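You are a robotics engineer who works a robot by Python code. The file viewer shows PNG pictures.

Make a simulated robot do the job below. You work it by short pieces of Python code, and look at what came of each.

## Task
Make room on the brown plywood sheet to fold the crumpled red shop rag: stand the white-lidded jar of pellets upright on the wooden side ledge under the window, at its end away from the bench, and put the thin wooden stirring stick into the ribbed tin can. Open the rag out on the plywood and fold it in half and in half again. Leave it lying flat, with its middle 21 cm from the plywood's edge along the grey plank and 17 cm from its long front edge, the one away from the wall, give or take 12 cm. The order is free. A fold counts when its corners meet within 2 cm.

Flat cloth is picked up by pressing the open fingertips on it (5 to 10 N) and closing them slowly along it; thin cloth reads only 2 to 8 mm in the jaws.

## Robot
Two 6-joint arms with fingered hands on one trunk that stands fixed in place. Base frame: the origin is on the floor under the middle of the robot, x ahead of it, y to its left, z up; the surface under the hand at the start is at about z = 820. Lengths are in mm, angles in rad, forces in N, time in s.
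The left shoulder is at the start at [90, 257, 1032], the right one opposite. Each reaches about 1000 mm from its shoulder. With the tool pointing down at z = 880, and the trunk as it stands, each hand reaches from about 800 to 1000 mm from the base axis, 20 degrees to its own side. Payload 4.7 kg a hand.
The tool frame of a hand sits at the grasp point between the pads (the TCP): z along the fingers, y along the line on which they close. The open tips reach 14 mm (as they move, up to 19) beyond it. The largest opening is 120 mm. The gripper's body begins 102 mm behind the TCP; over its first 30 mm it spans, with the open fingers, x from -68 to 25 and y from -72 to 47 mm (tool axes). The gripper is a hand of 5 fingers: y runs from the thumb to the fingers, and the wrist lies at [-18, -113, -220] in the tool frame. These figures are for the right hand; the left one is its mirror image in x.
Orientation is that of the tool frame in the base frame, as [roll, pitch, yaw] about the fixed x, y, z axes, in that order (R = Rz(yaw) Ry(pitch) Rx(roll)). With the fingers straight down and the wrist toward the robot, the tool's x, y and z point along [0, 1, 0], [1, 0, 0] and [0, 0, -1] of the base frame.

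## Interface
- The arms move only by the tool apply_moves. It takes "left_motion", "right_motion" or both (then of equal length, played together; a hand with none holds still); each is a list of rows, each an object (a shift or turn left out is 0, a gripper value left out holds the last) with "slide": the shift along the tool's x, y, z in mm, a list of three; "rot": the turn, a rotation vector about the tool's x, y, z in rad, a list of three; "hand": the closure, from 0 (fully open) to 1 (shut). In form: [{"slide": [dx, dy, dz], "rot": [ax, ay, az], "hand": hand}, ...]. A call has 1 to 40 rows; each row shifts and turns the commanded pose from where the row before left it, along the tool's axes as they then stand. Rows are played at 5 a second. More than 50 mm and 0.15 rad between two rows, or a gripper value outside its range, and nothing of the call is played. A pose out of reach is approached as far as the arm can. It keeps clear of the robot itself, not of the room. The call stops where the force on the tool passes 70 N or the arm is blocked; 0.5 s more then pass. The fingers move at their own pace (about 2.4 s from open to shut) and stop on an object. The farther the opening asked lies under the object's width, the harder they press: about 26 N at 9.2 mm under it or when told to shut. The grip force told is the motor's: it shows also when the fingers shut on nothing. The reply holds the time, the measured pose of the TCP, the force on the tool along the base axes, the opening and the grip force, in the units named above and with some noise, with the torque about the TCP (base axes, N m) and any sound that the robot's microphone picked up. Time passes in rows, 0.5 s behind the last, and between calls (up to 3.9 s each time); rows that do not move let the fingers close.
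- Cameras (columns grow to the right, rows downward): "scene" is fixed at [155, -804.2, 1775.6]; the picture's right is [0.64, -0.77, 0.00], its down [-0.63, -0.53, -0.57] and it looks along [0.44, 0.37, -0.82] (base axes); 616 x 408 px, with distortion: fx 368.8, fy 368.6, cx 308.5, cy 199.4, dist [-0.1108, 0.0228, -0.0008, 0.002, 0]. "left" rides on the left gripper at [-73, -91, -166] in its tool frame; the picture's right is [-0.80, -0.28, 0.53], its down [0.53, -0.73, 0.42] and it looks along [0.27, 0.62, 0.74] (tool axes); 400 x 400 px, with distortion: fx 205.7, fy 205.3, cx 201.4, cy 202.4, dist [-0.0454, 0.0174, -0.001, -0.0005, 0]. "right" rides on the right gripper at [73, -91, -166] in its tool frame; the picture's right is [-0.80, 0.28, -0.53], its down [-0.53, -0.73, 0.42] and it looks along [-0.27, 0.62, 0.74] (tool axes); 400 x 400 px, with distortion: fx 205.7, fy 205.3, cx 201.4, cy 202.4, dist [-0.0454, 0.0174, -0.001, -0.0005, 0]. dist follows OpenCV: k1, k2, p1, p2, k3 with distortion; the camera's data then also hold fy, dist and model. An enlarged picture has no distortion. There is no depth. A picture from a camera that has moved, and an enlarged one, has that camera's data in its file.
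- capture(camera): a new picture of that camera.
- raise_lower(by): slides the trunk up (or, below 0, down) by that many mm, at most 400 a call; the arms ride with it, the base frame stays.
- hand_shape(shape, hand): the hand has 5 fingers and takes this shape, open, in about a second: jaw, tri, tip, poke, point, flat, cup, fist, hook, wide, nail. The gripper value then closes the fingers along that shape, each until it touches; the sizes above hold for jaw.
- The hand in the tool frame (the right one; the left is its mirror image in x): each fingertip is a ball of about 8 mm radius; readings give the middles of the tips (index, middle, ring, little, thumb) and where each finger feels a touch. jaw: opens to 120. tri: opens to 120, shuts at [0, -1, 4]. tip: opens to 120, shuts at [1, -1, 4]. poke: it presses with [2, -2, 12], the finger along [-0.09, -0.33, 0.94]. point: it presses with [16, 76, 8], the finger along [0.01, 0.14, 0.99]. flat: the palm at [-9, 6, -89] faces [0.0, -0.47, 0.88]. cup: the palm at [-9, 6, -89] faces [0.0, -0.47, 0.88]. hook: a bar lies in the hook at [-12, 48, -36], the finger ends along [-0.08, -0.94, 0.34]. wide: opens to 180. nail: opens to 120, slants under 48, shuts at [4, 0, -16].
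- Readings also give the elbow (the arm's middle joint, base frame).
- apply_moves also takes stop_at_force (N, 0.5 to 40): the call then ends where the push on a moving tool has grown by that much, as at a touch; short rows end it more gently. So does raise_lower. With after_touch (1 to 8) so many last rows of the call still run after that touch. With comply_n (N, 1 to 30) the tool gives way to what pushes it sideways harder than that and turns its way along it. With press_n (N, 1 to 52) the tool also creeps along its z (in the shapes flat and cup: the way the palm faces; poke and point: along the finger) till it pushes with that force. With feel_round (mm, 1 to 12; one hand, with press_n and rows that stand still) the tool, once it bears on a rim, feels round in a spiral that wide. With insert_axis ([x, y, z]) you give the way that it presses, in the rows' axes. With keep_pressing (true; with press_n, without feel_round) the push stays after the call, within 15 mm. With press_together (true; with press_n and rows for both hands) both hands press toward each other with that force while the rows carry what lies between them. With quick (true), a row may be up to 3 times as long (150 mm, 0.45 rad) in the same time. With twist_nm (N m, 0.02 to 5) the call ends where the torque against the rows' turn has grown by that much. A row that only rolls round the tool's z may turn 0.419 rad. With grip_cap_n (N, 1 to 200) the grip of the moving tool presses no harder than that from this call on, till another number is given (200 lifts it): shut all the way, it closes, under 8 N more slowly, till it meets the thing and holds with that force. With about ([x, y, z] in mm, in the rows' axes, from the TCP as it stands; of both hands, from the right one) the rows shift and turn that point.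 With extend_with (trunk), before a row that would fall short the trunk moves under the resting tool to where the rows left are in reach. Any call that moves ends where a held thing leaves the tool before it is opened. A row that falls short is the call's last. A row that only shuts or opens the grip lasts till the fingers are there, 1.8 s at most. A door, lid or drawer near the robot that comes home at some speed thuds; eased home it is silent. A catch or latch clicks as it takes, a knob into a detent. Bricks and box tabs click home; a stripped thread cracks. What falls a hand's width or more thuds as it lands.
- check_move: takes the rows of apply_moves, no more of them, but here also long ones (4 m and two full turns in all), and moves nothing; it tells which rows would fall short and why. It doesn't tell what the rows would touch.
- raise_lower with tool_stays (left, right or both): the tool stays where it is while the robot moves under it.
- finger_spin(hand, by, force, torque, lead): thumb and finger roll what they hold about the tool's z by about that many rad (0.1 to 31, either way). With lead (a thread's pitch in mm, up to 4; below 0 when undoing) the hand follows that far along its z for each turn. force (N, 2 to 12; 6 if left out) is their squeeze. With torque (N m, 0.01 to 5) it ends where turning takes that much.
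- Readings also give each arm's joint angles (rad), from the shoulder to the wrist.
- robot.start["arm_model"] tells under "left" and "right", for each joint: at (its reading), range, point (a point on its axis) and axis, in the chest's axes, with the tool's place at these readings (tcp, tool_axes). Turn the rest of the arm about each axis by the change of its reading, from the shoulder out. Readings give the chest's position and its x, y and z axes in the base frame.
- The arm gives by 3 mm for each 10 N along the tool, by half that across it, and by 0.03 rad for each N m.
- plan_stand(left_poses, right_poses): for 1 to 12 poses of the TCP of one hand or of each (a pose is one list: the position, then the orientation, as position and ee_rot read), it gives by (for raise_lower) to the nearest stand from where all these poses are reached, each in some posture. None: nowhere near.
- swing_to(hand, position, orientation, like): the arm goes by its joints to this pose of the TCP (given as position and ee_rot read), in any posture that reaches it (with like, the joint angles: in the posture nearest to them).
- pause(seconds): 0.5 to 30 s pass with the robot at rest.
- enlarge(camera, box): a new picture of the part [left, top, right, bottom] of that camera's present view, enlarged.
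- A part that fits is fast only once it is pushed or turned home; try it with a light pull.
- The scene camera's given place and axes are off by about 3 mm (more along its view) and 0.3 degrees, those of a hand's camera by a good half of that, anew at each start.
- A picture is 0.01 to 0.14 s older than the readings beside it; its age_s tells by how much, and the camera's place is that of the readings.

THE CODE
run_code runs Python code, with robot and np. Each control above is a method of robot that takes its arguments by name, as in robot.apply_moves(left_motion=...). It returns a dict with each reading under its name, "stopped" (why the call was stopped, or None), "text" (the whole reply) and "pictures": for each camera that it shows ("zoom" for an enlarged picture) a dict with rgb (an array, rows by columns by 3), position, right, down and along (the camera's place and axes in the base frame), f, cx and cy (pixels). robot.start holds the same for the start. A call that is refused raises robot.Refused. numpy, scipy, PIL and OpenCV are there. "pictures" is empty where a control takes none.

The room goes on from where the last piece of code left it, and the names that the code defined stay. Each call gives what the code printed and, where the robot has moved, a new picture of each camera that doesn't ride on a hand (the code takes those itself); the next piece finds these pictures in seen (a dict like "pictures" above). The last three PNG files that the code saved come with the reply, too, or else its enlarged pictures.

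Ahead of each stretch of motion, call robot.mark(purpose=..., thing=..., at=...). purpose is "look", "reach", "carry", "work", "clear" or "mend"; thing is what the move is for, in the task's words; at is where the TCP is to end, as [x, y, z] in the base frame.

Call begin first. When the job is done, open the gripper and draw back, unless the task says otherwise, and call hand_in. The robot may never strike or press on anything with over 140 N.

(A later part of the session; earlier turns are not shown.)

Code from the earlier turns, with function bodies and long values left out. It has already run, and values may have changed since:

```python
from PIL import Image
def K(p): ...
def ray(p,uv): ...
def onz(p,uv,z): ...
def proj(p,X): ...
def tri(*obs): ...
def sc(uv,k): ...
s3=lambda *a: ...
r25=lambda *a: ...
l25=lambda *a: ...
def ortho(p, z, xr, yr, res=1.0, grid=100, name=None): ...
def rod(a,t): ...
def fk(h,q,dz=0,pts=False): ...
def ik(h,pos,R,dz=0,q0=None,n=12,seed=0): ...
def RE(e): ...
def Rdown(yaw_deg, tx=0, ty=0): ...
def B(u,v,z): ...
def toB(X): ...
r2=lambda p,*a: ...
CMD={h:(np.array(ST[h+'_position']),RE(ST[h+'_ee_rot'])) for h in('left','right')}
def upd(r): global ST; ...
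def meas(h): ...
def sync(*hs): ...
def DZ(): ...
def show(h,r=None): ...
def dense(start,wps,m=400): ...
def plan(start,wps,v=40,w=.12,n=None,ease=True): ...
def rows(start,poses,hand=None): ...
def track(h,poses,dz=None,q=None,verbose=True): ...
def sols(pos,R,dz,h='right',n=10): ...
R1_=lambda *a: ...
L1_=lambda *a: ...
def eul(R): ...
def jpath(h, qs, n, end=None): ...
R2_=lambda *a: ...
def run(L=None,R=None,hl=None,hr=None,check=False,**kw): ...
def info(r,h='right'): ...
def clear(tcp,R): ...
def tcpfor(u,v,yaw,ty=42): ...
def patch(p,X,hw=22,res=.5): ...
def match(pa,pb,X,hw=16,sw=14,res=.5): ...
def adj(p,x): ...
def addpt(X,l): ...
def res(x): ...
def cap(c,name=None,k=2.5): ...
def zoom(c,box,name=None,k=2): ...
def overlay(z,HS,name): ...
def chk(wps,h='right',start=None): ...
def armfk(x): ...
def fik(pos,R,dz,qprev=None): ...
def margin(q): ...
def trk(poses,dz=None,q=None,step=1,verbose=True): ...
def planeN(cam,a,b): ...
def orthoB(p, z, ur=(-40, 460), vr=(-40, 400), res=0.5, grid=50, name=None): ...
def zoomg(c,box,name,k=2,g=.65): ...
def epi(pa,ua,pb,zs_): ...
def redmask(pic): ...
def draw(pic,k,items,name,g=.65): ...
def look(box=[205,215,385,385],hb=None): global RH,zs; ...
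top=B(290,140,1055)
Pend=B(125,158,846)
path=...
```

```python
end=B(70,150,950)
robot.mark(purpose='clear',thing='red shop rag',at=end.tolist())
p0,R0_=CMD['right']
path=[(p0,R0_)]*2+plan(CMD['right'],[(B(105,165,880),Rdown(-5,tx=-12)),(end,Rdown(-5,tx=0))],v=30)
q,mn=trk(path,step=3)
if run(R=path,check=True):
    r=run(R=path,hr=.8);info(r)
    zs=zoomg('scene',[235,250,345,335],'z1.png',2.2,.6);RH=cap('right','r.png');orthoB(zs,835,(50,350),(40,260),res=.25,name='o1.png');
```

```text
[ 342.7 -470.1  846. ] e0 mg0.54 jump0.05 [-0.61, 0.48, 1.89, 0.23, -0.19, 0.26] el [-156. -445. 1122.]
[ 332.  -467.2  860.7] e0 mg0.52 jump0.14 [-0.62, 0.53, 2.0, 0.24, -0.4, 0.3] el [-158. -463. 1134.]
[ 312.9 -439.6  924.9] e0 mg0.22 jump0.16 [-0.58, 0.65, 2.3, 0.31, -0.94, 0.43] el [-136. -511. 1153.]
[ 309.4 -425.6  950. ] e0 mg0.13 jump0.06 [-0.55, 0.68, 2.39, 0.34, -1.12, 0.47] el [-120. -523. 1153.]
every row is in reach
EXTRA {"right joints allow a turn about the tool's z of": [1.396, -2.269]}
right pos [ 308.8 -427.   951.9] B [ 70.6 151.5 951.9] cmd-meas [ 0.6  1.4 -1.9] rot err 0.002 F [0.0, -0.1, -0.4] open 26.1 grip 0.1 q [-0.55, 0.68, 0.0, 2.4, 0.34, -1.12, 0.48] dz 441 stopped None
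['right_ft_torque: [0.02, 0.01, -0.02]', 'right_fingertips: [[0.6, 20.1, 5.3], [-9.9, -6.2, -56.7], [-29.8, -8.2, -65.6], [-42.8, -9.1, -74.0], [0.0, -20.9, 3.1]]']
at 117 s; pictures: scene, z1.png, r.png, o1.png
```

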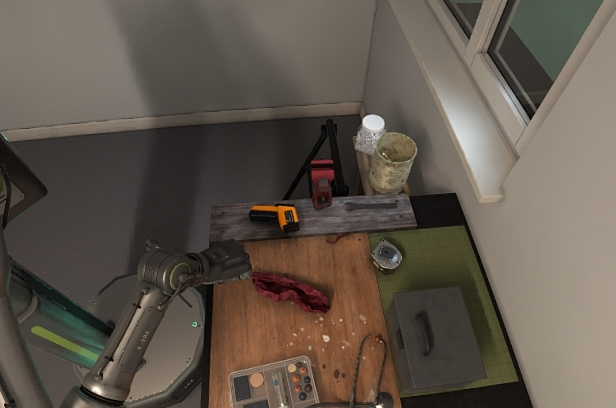

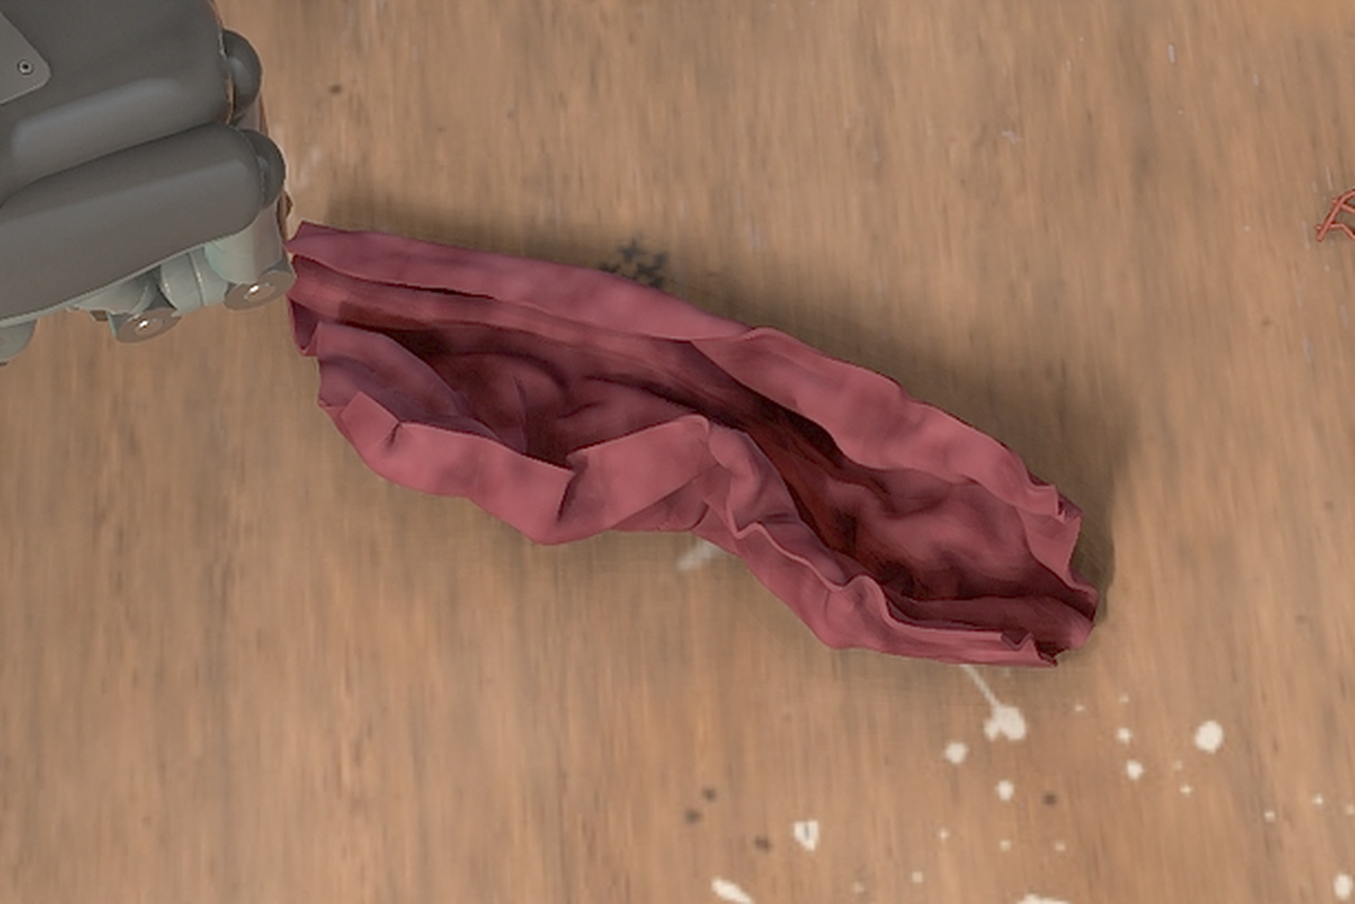

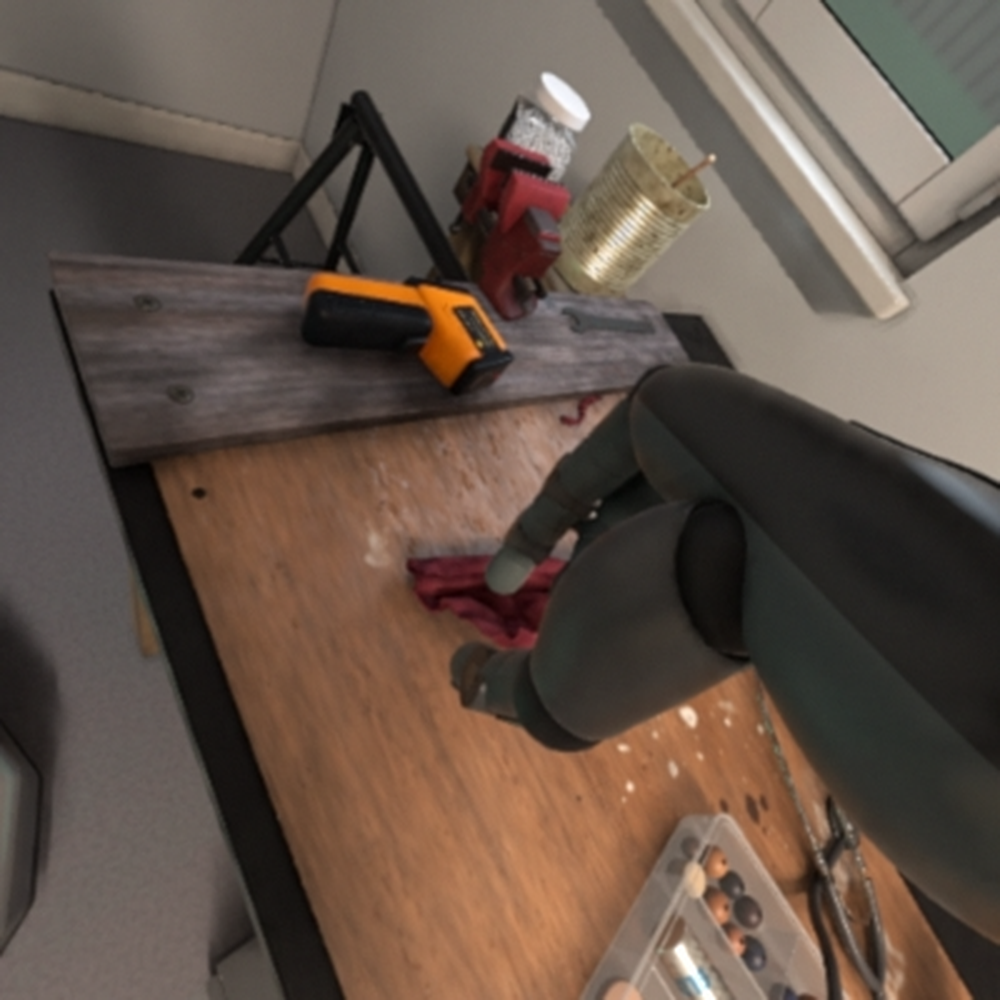

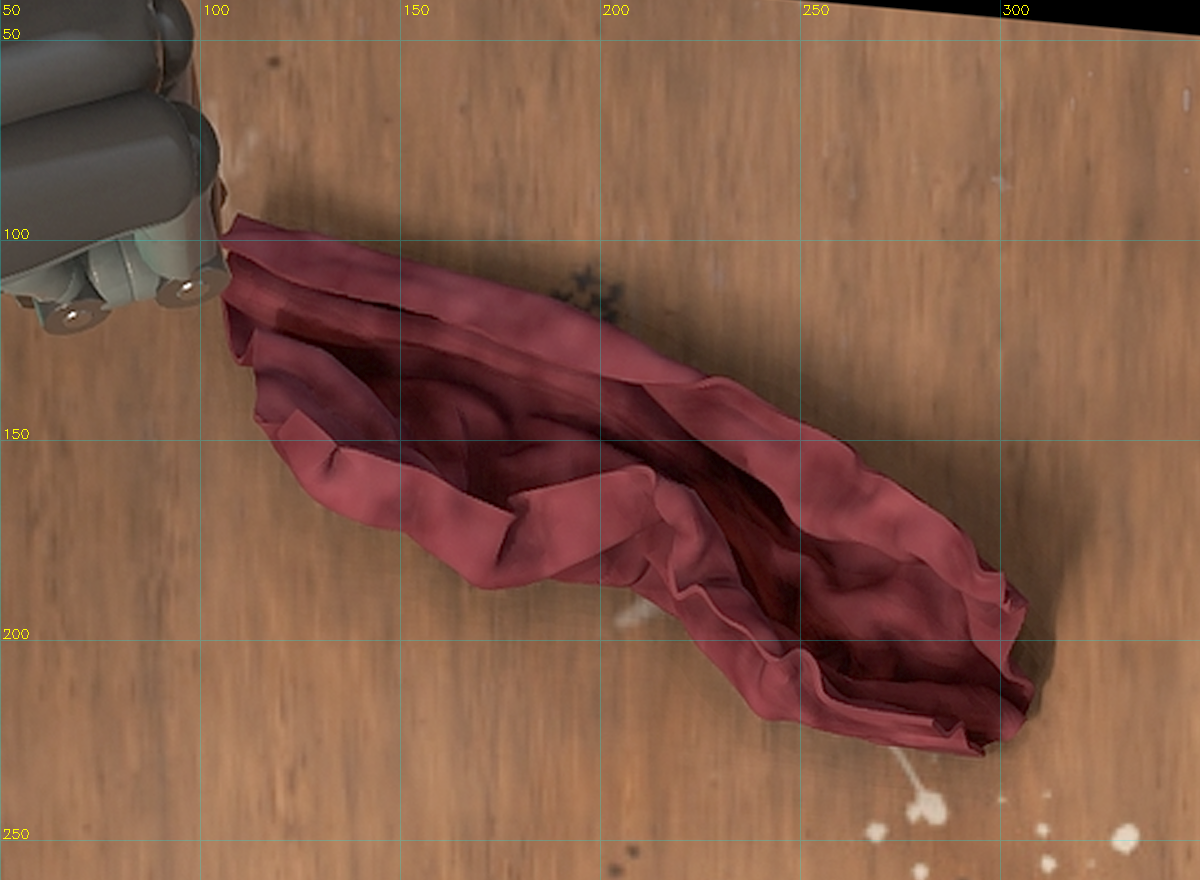

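```python
tgt=B(250,198,836)
robot.mark(purpose='reach',thing='red shop rag',at=tgt.tolist())
r=upd(robot.hand_shape(shape='jaw',hand='right'))
Rw=Rdown(20)
path=plan(CMD['right'],[(B(170,180,945),Rdown(10)),(B(250,198,915),Rw)],v=24)
q,mn=trk(path,step=3)
if run(R=path,check=True):
    r=run(R=path,hr=1,grip_cap_n=200);info(r)
    RH=cap('right','r.png');zh=zoomg('right',[100,200,300,400],'z2.png',2.5,.6);zs2=zoomg('scene',[235,250,345,335],'z1.png',2.2,.6)
```

```text
[ 312.7 -432.1  950. ] e0 mg0.14 jump0.03 [-0.54, 0.71, 2.37, 0.37, -1.09, 0.47] el [-116. -534. 1161.]
[ 339.4 -483.   948. ] e0 mg0.30 jump0.09 [-0.52, 0.92, 2.21, 0.6, -0.88, 0.36] el [ -84. -598. 1216.]
[ 370.5 -536.9  940.8] e0 mg0.51 jump0.13 [-0.45, 1.04, 2.0, 0.93, -0.73, 0.02] el [ -49. -628. 1244.]
[ 399.1 -581.4  918.4] e0 mg0.72 jump0.12 [-0.35, 1.03, 1.77, 1.24, -0.73, -0.4] el [ -17. -629. 1230.]
[ 402.8 -586.8  915. ] e0 mg0.73 jump0.05 [-0.33, 1.02, 1.73, 1.27, -0.73, -0.45] el [ -12. -629. 1227.]
every row is in reach
EXTRA {"right joints allow a turn about the tool's z of": [2.094, -1.92]}
right pos [ 400.6 -588.2  916.9] B [249.5 200.5 916.9] cmd-meas [ 2.2  1.4 -1.9] rot err 0.003 F [0.4, 0.1, -0.7] open 36.8 grip 0.0 q [-0.35, 1.03, 0.0, 1.76, 1.26, -0.72, -0.43] dz 441 stopped None
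['right_ft_torque: [0.0, -0.02, 0.03]', 'right_fingertips: [[6.3, 23.6, 5.1], [-12.7, 23.9, 4.7], [-32.3, 24.7, -0.6], [-50.1, 31.7, -13.9], [0.2, -30.0, 4.5]]']
at 122 s; pictures: scene, r.png, z2.png, z1.png
```

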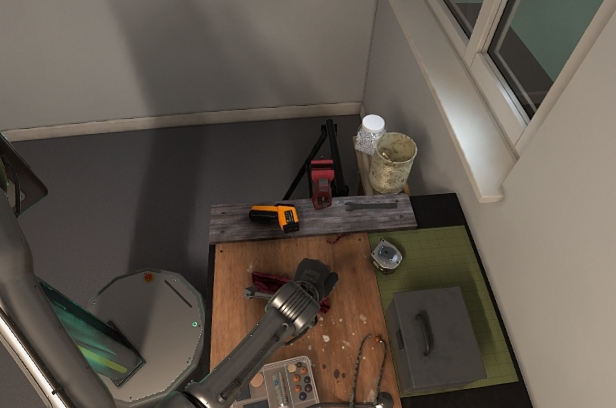

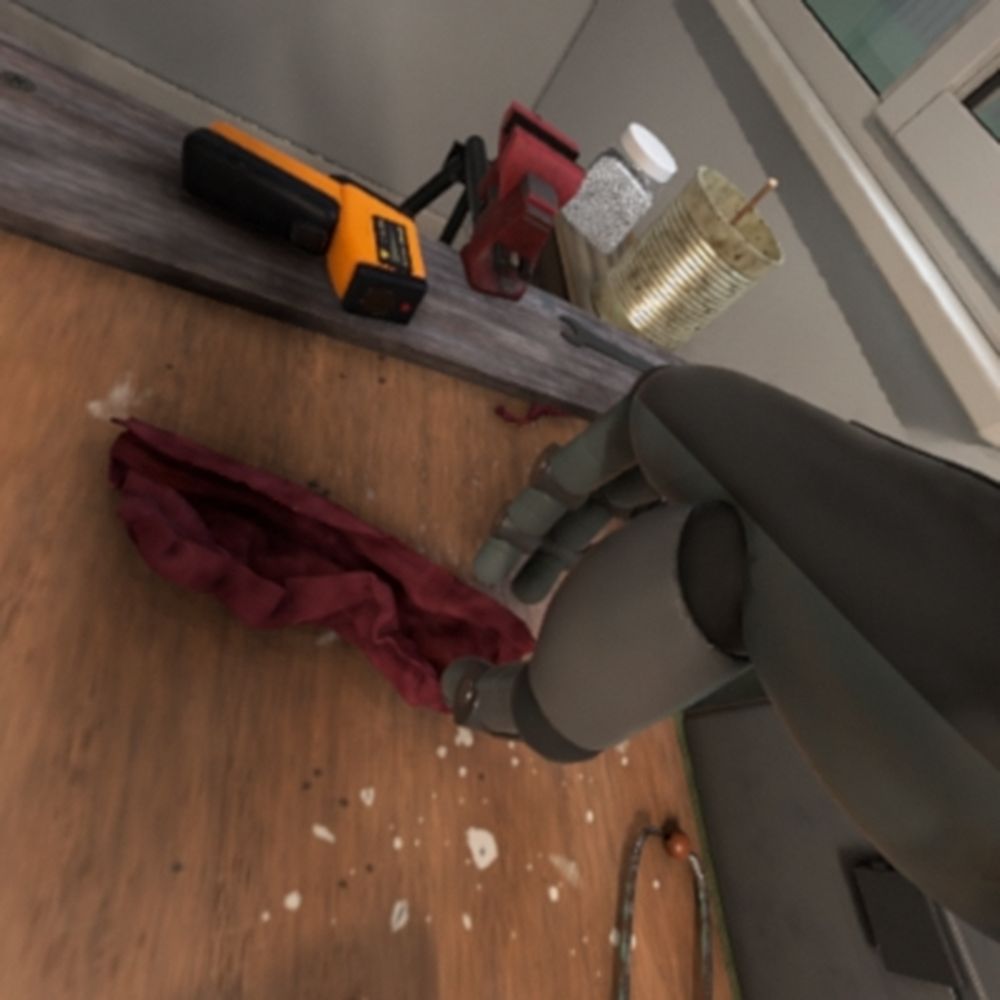

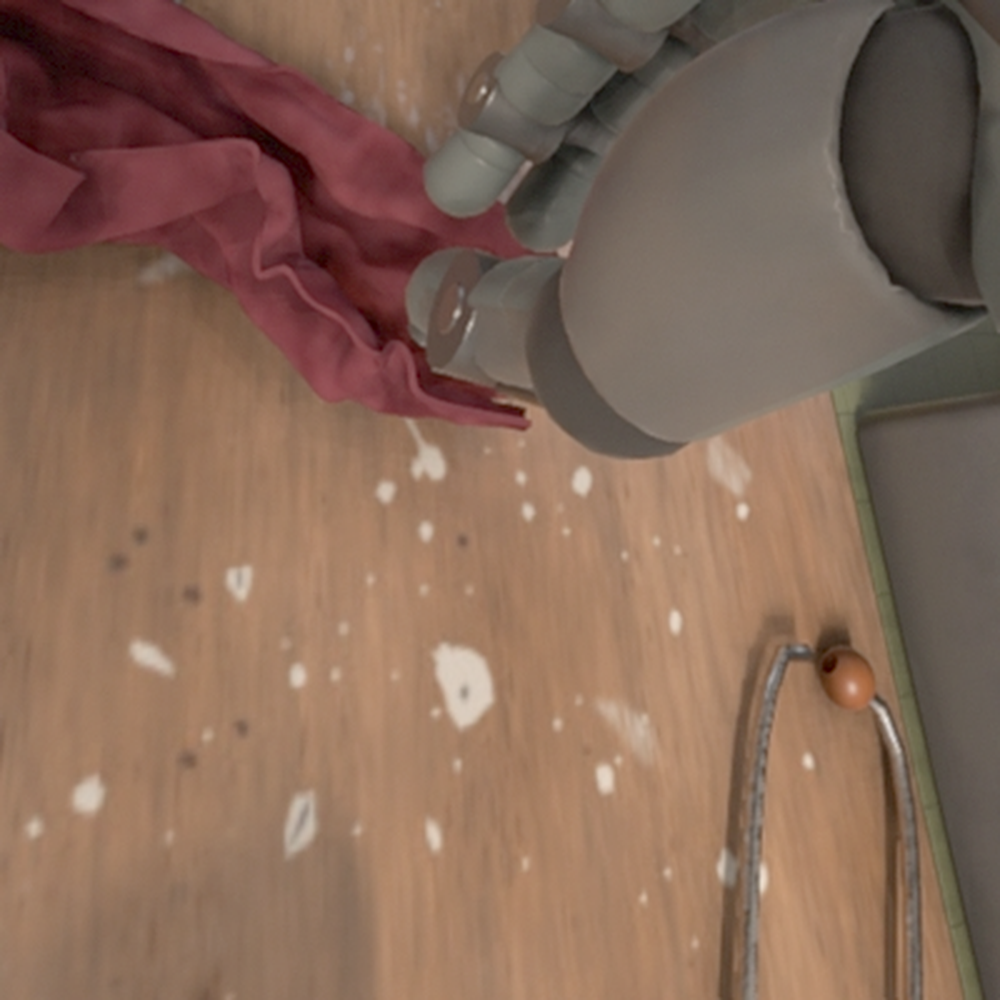

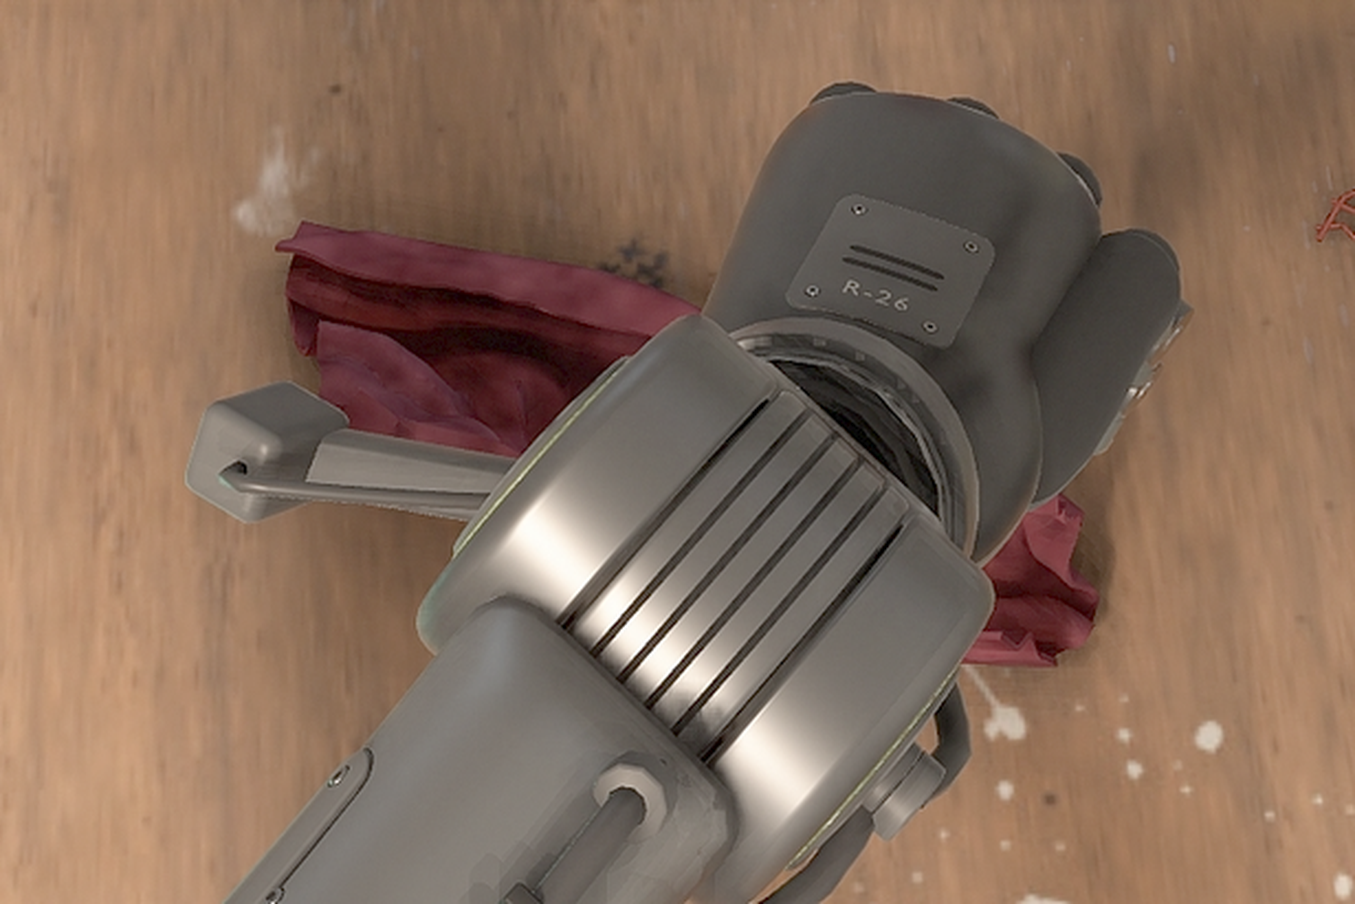

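```python
for n,a,b in(('kink',(703,420),(253,145)),('n1',(865,578),(398,345)),('A',(1052,662),(528,427)),('n2',(735,533),(258,275)),('far',(755,331),(275,66)),('n3',(570,455),(72,157))):
    X,e=tri((zs,sc(a,2.2)),(zh,sc(b,2.5)));print(n,toB(X),e)
print('far rim if z=865:',[toB(onz(zs,sc(a,2.2),865)).round() for a in((835,445),(870,475),(960,480),(1020,510),(1055,490))])
```

```text
kink [213.1 174.1 876.1] [0.2, 0.2]
n1 [249.5 216.  872.2] [0.5, 0.5]
A [293.7 233.9 854.7] [0.3, 0.3]
n2 [218.8 200.  865.8] [0.6, 0.6]
far [227.6 141.4 849.5] [0.5, 0.5]
n3 [179.  173.9 858.2] [0.8, 0.8]
far rim if z=865: [array([245., 179., 865.]), array([253., 187., 865.]), array([275., 191., 865.]), array([289., 199., 865.]), array([298., 195., 865.])]
at 122 s; pictures: none, as the robot has not moved
```

```python
robot.mark(purpose='work',thing='red shop rag',at=B(250,192,836).tolist())
path=plan(CMD['right'],[(B(251,196,875),Rw),(B(250,191,840),Rw)],v=14)
r=run(R=path,hr=.98);info(r)
zh=zoomg('right',[100,150,300,350],'z2.png',2.5,.6)
p0,R0_=CMD['right']
r=run(R=[(p0,R0_)]*4,press_n=6);info(r)
p0,R0_=CMD['right'];hs=list(np.linspace(.98,0,17)[1:])+[0,0]
r=run(R=[(p0,R0_)]*len(hs),hr=hs,press_n=6);info(r)
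zh=zoomg('right',[80,130,340,390],'z3.png',2.5,.6);zs2=zoomg('scene',[235,250,355,350],'z1.png',2.2,.6)
```

```text
EXTRA {"right joints allow a turn about the tool's z of": [2.443, -2.094]}
right pos [ 407.1 -583.9  842.1] B [251.  192.9 842.1] cmd-meas [ 0.6  2.1 -2.1] rot err 0.003 F [0.2, 0.9, 2.1] open 0.7 grip 0.0 q [-0.28, 0.86, 0.0, 1.58, 1.23, -0.74, -0.62] dz 441 stopped None
['right_ft_torque: [0.01, 0.01, -0.01]', 'right_fingertips: [[7.3, 9.9, 4.9], [-12.9, 9.9, 5.0], [-33.8, 10.2, 0.3], [-49.9, 13.1, -13.7], [-0.2, -10.8, 3.9]]']
EXTRA {'left_mean force': [0.02, 0.15, 0.08], 'right_mean force': [0.24, -0.22, 0.96], "right joints allow a turn about the tool's z of": [2.618, -2.094]}
right pos [ 406.1 -584.3  838.8] B [250.6 193.9 838.8] cmd-meas [0. 0. 0.] rot err 0.000 F [0.8, 0.2, 1.0] open 2.6 grip 0.0 q [-0.28, 0.85, 0.0, 1.58, 1.23, -0.74, -0.63] dz 441 stopped None
['right_ft_torque: [-0.07, 0.01, -0.02]', 'right_fingertips: [[7.3, 9.9, 4.9], [-11.9, 9.1, 3.7], [-33.8, 10.2, 0.3], [-49.9, 13.1, -13.7], [0.3, -10.9, 2.9]]']
EXTRA {'left_mean force': [-0.05, 0.02, 0.02], 'right_mean force': [-0.09, -0.29, 4.49], 'right_touch': [None, [-10.2, 71.3, 13.8], None, None, None], "right joints allow a turn about the tool's z of": [2.618, -2.094]}
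right pos [ 407.4 -583.2  834.3] B [250.7 192.2 834.3] cmd-meas [0. 0. 0.] rot err 0.000 F [0.1, -1.0, 7.1] open 109.3 grip 0.0 q [-0.27, 0.84, 0.0, 1.56, 1.24, -0.73, -0.65] dz 442 stopped None
['right_ft_torque: [0.03, -0.22, -0.01]', 'right_fingertips: [[7.8, 67.9, 4.4], [-12.7, 67.8, 5.2], [-33.2, 68.8, 1.1], [-50.5, 67.6, -21.9], [0.8, -66.3, 2.1]]', 'right_touch: [-, [-10.2, 71.3, 13.8], -, -, -]']
at 141 s; pictures: scene, z2.png, z3.png, z1.png
```

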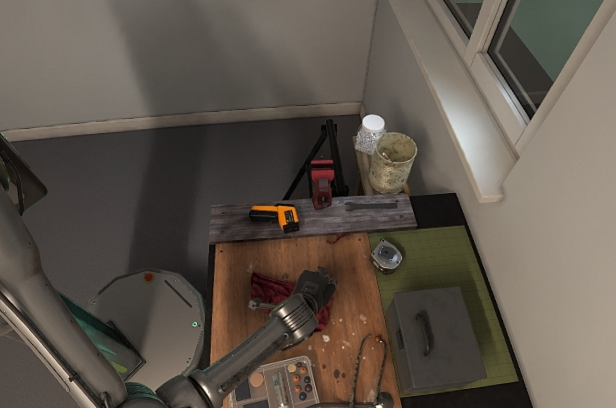

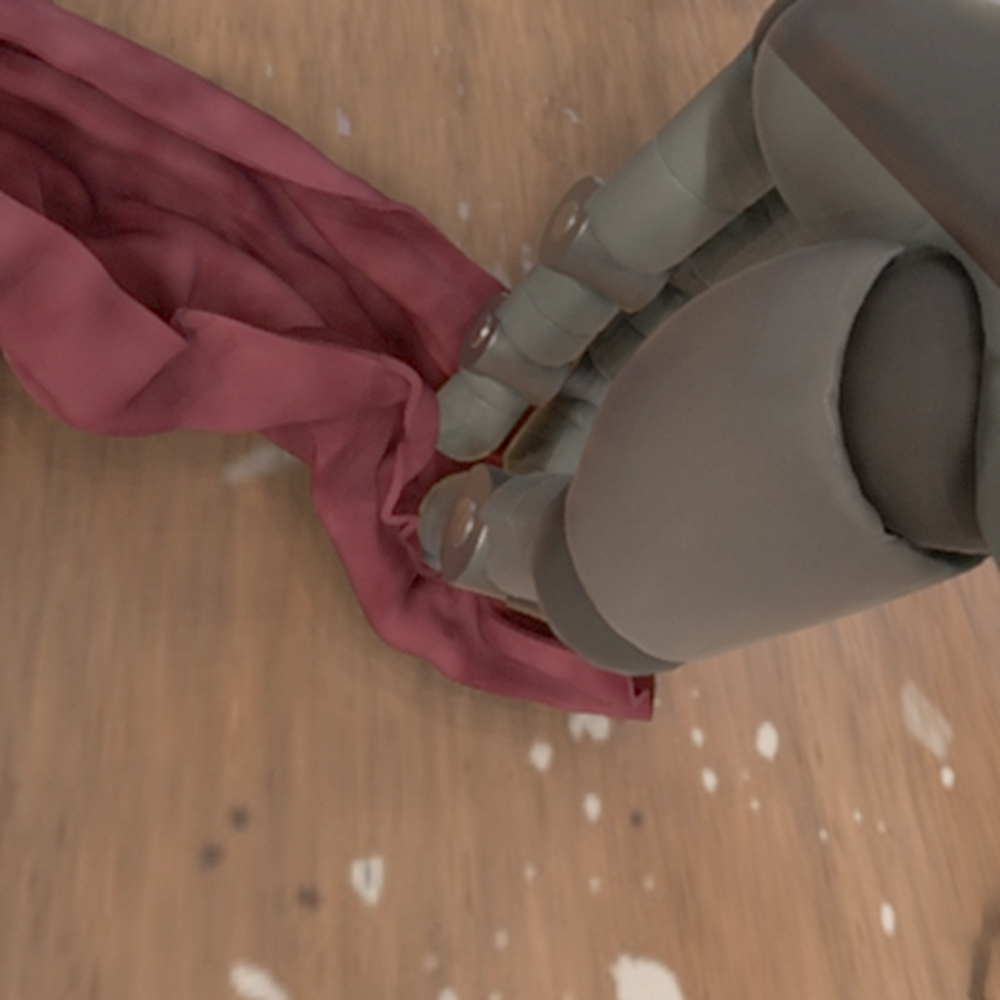

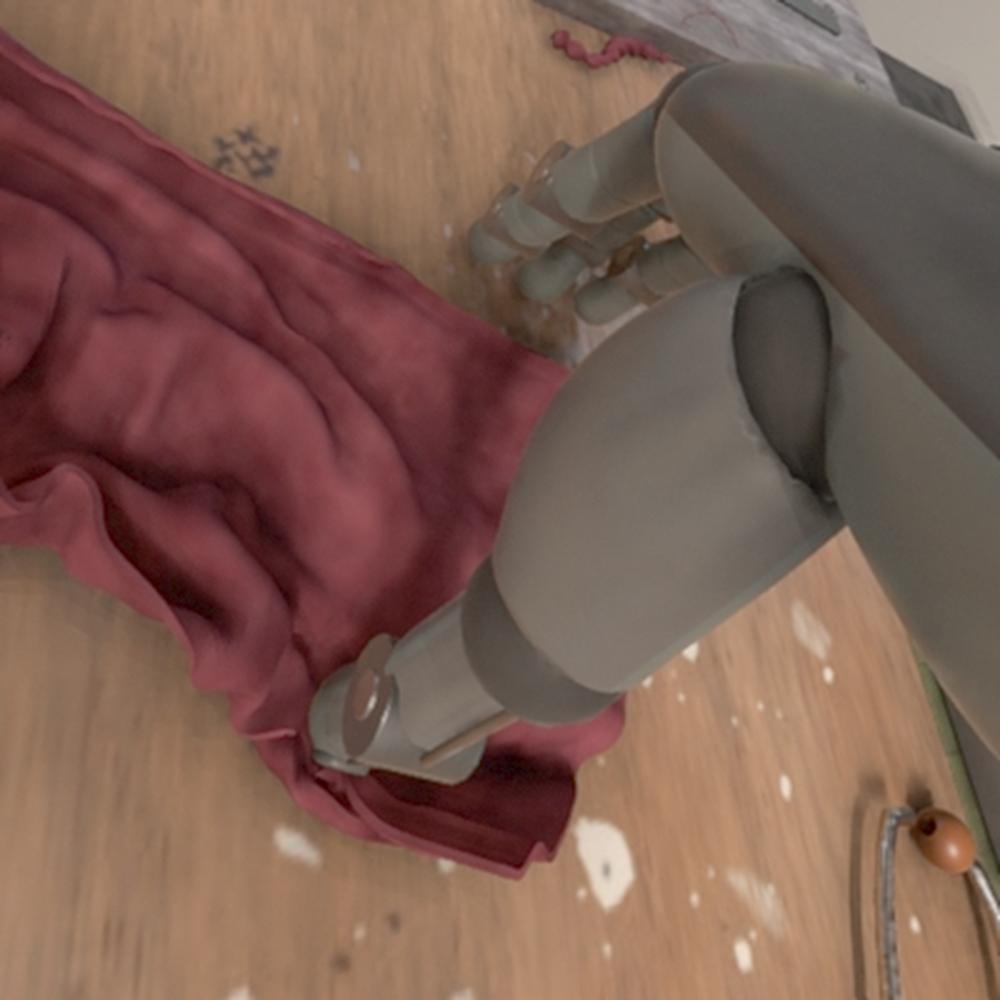

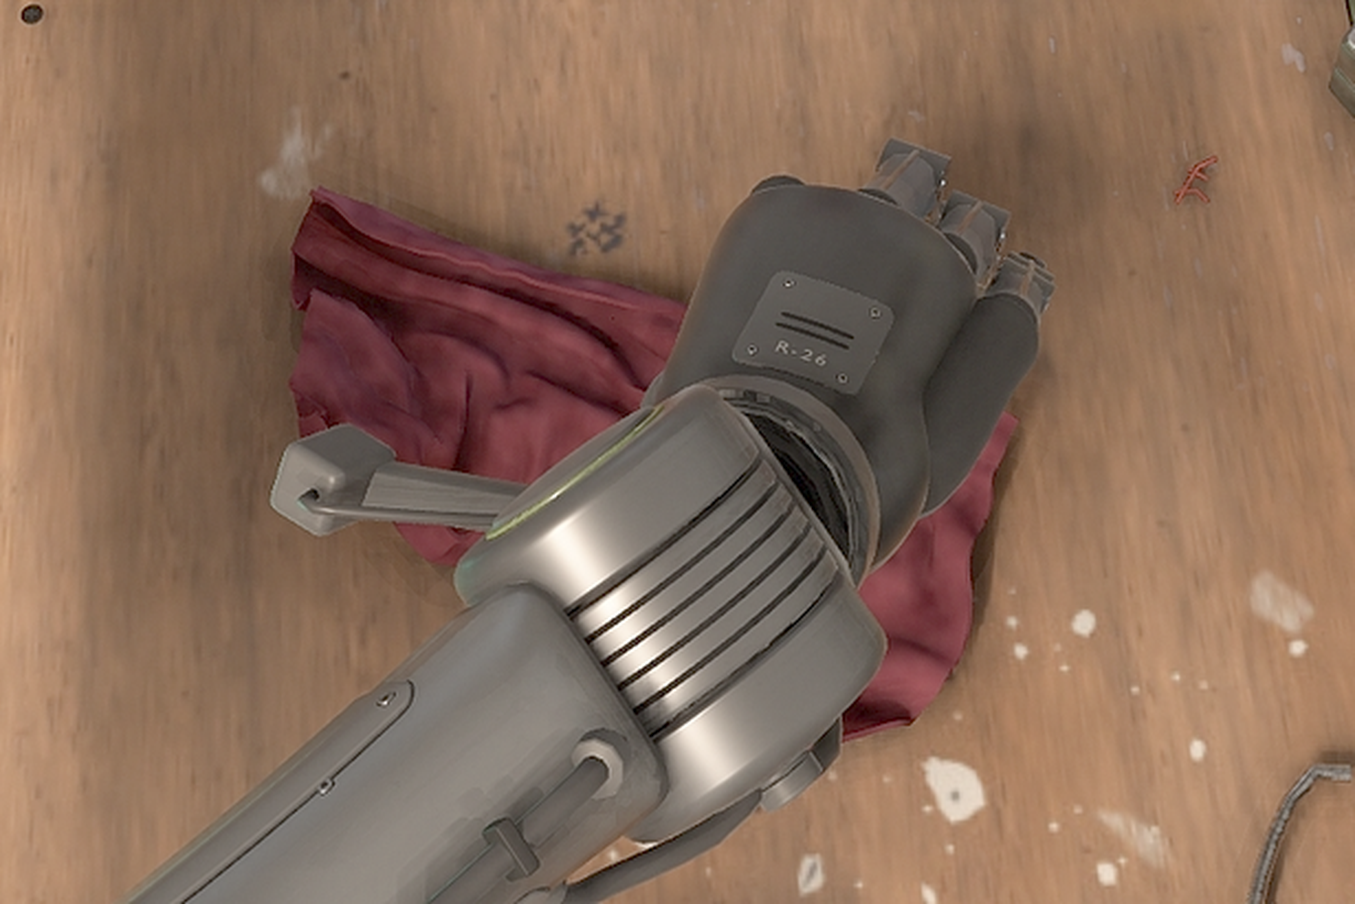

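```python
robot.mark(purpose='reach',thing='red shop rag',at=B(160,170,836).tolist())
p0,R0_=CMD['right']
path=plan(CMD['right'],[(p0+[0,0,40],Rw),(B(200,180,915),Rw),(B(165,170,920),Rw)],v=22)
n=len(path);r=run(R=path,hr=[0,0,0]+[.9]*(n-3));info(r)
zh=zoomg('right',[80,130,340,390],'z3.png',2.5,.6);zs=zoomg('scene',[235,250,355,350],'z1.png',2.2,.6)
```

```text
EXTRA {"right joints allow a turn about the tool's z of": [1.92, -1.92]}
right pos [ 363.1 -508.2  916.6] B [166.4 170.5 916.6] cmd-meas [-0.6  1.3  3.4] rot err 0.005 F [-0.3, 0.1, -0.1] open 16.0 grip 6.7 q [-0.44, 0.94, 0.0, 2.0, 0.98, -0.78, -0.19] dz 442 stopped None
['right_ft_torque: [-0.02, -0.01, 0.0]', 'right_fingertips: [[6.9, 16.3, 5.3], [-12.9, 18.0, 5.1], [-33.0, 19.3, 1.6], [-50.8, 21.4, -14.1], [0.1, -17.9, 4.2]]']
at 144 s; pictures: scene, z3.png, z1.png
```

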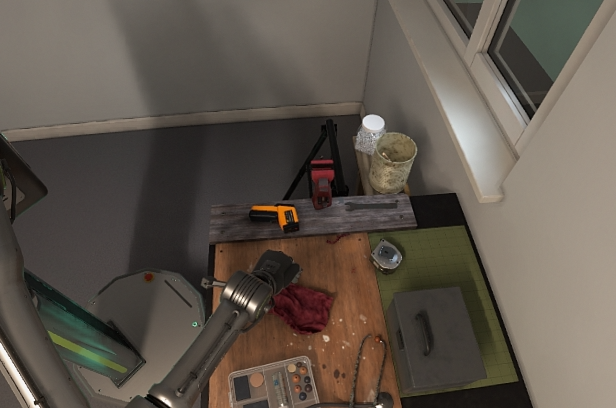

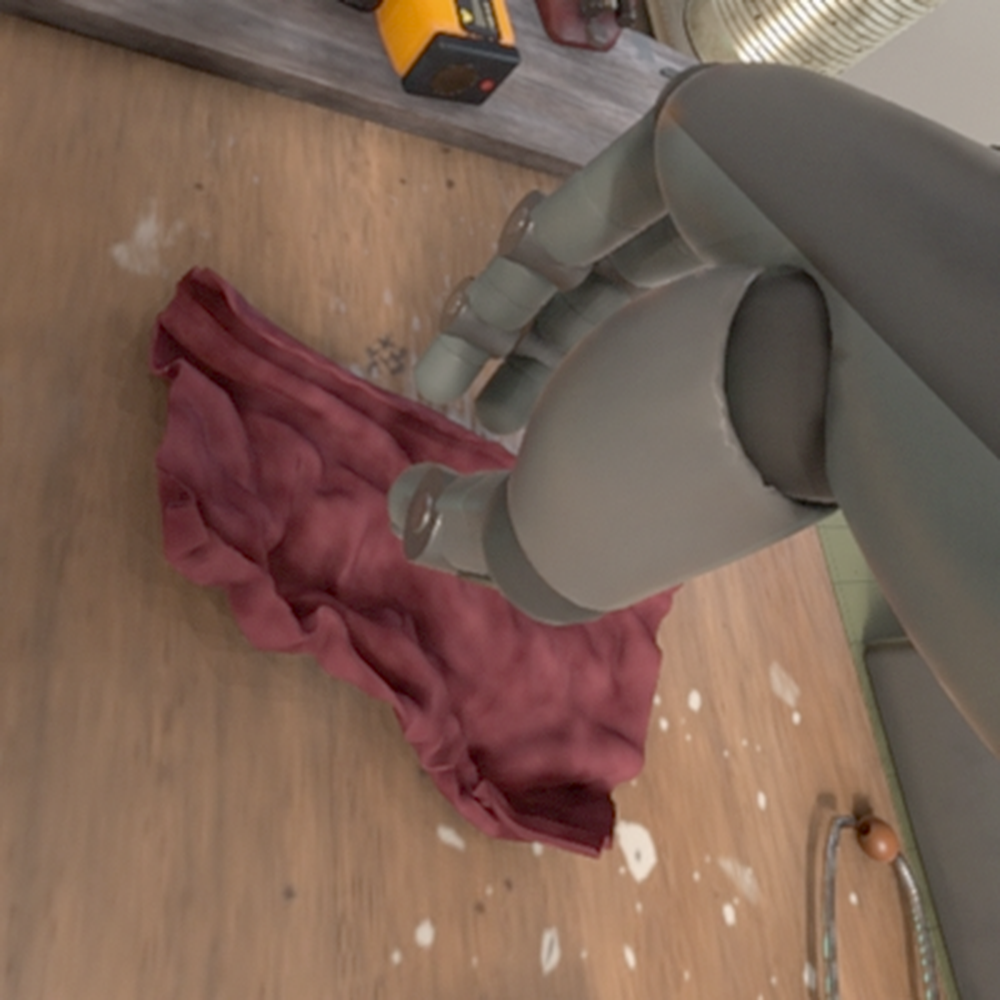

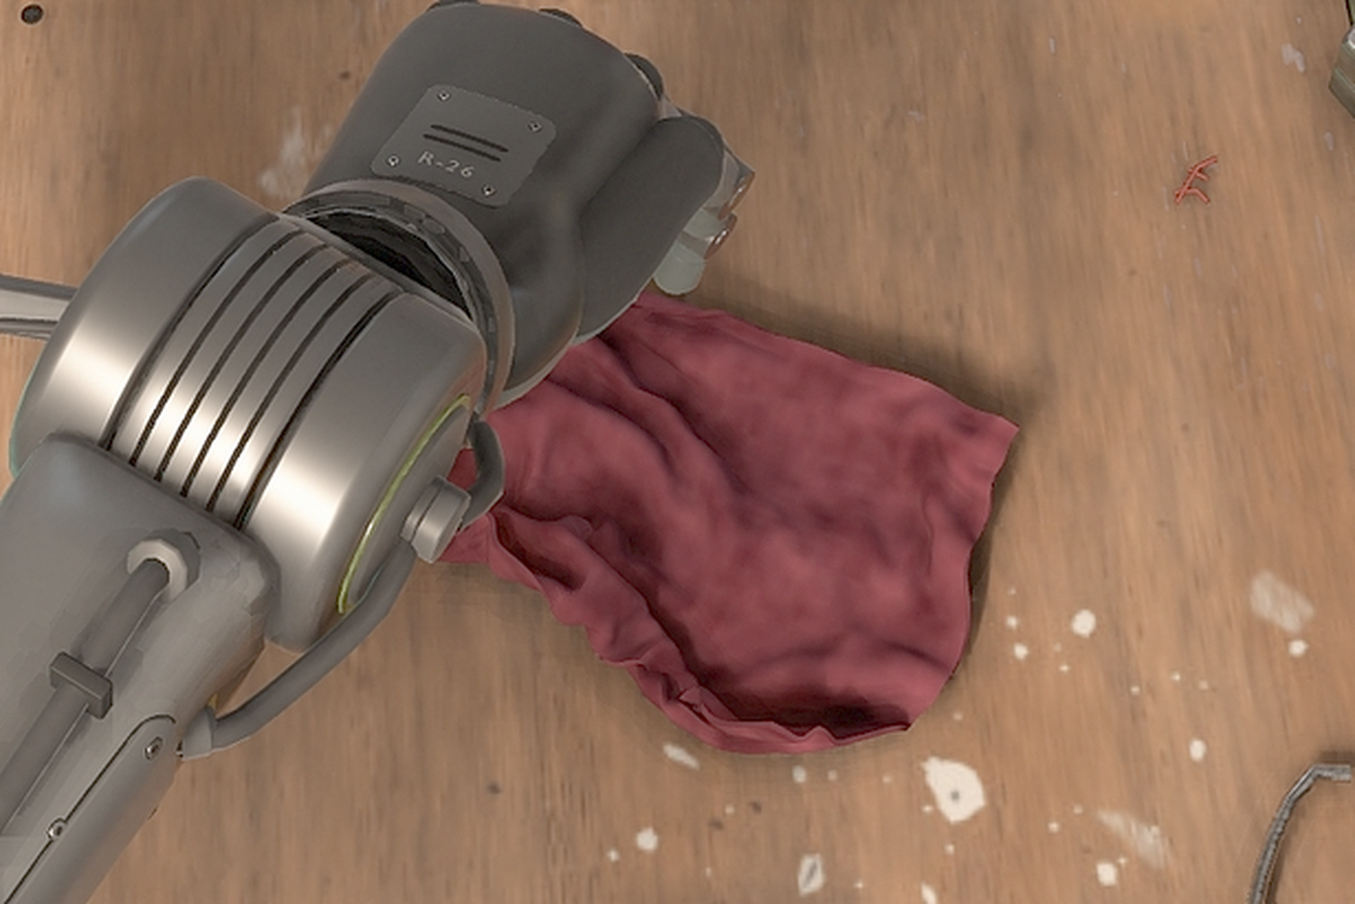

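```python
ims=[orthoB(p,828,(60,340),(60,310),res=.4,grid=20) for p in(zh,zs)]
Image.fromarray(np.hstack(ims)).save('o1.png')
```

```text
at 144 s; pictures: o1.png
```

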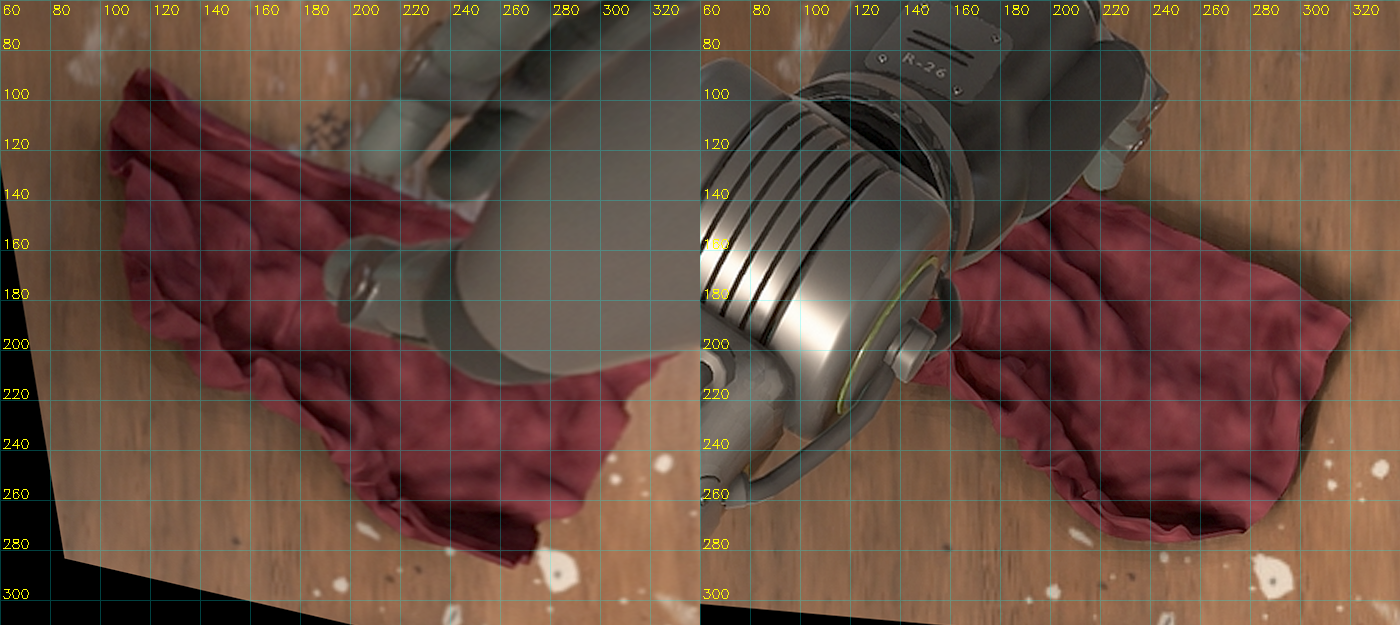

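```python
def stroke(u,v,yaw,anchor,o0=8,o1=116,F=6,via=None,step=6.5):
    R=Rdown(yaw);P=B(u,v,838.5)
    path=plan(CMD['right'],(via or [])+[(P+[0,0,35],R),(P,R)],v=26)
    if not run(R=path,check=True): return
    r=run(R=path,hr=1-o0/120)
    if r['stopped'] or r['short']: return
    r=run(R=[CMD['right']]*4,press_n=F)
    p0,R0_=CMD['right'];n=int((o1-o0)/step);os=np.linspace(o0,o1,n+1)[1:]
    sg={'thumb':1,'fingers':-1,'none':0}[anchor]
    ps=[(p0+sg*(o-o0)/2*R0_[:,1],R0_) for o in os];hs=list(1-os/120)
    r=run(R=ps,hr=hs,press_n=F);info(r);return r
robot.mark(purpose='work',thing='red shop rag',at=B(140,98,834).tolist())
stroke(126,150,30,'thumb')
zh=zoomg('right',[80,130,340,390],'z3.png',2.5,.6);zs=zoomg('scene',[235,240,365,350],'z1.png',2.2,.6)
```

```text
every row is in reach
EXTRA {"right joints allow a turn about the tool's z of": [2.443, -1.745]}
right pos [ 348.8 -465.7  837.1] B [126.2 150.5 837.1] cmd-meas [0.2 0.5 1.4] rot err 0.006 F [0.6, 0.1, 1.5] open 7.9 grip 0.1 q [-0.4, 0.7, 0.0, 1.86, 1.03, -0.86, -0.61] dz 441 stopped None
EXTRA {'left_mean force': [-0.18, 0.18, -0.15], 'right_mean force': [0.05, -0.15, 3.21], "right joints allow a turn about the tool's z of": [2.443, -1.745]}
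right pos [ 349.4 -466.1  835.8] B [126.9 150.4 835.8] cmd-meas [0. 0. 0.] rot err 0.000 F [-0.4, 0.0, 5.6] open 8.1 grip 0.0 q [-0.39, 0.7, 0.0, 1.85, 1.03, -0.85, -0.62] dz 441 stopped None
EXTRA {"right joints allow a turn about the tool's z of": [2.443, -1.745]}
right pos [ 396.7 -439.1  833.1] B [141.3  97.9 833.1] cmd-meas [0. 0. 0.] rot err 0.000 F [-0.6, -1.1, 4.8] open 114.7 grip 0.1 q [-0.29, 0.62, 0.0, 1.83, 0.94, -0.93, -0.58] dz 441 stopped None
['right_ft_torque: [0.13, -0.29, 0.01]', 'right_fingertips: [[6.9, 67.4, 4.4], [-13.2, 72.2, 4.2], [-33.1, 67.0, 1.2], [-50.4, 64.1, -21.4], [0.2, -67.0, 2.4]]']
at 151 s; pictures: scene, z3.png, z1.png
```

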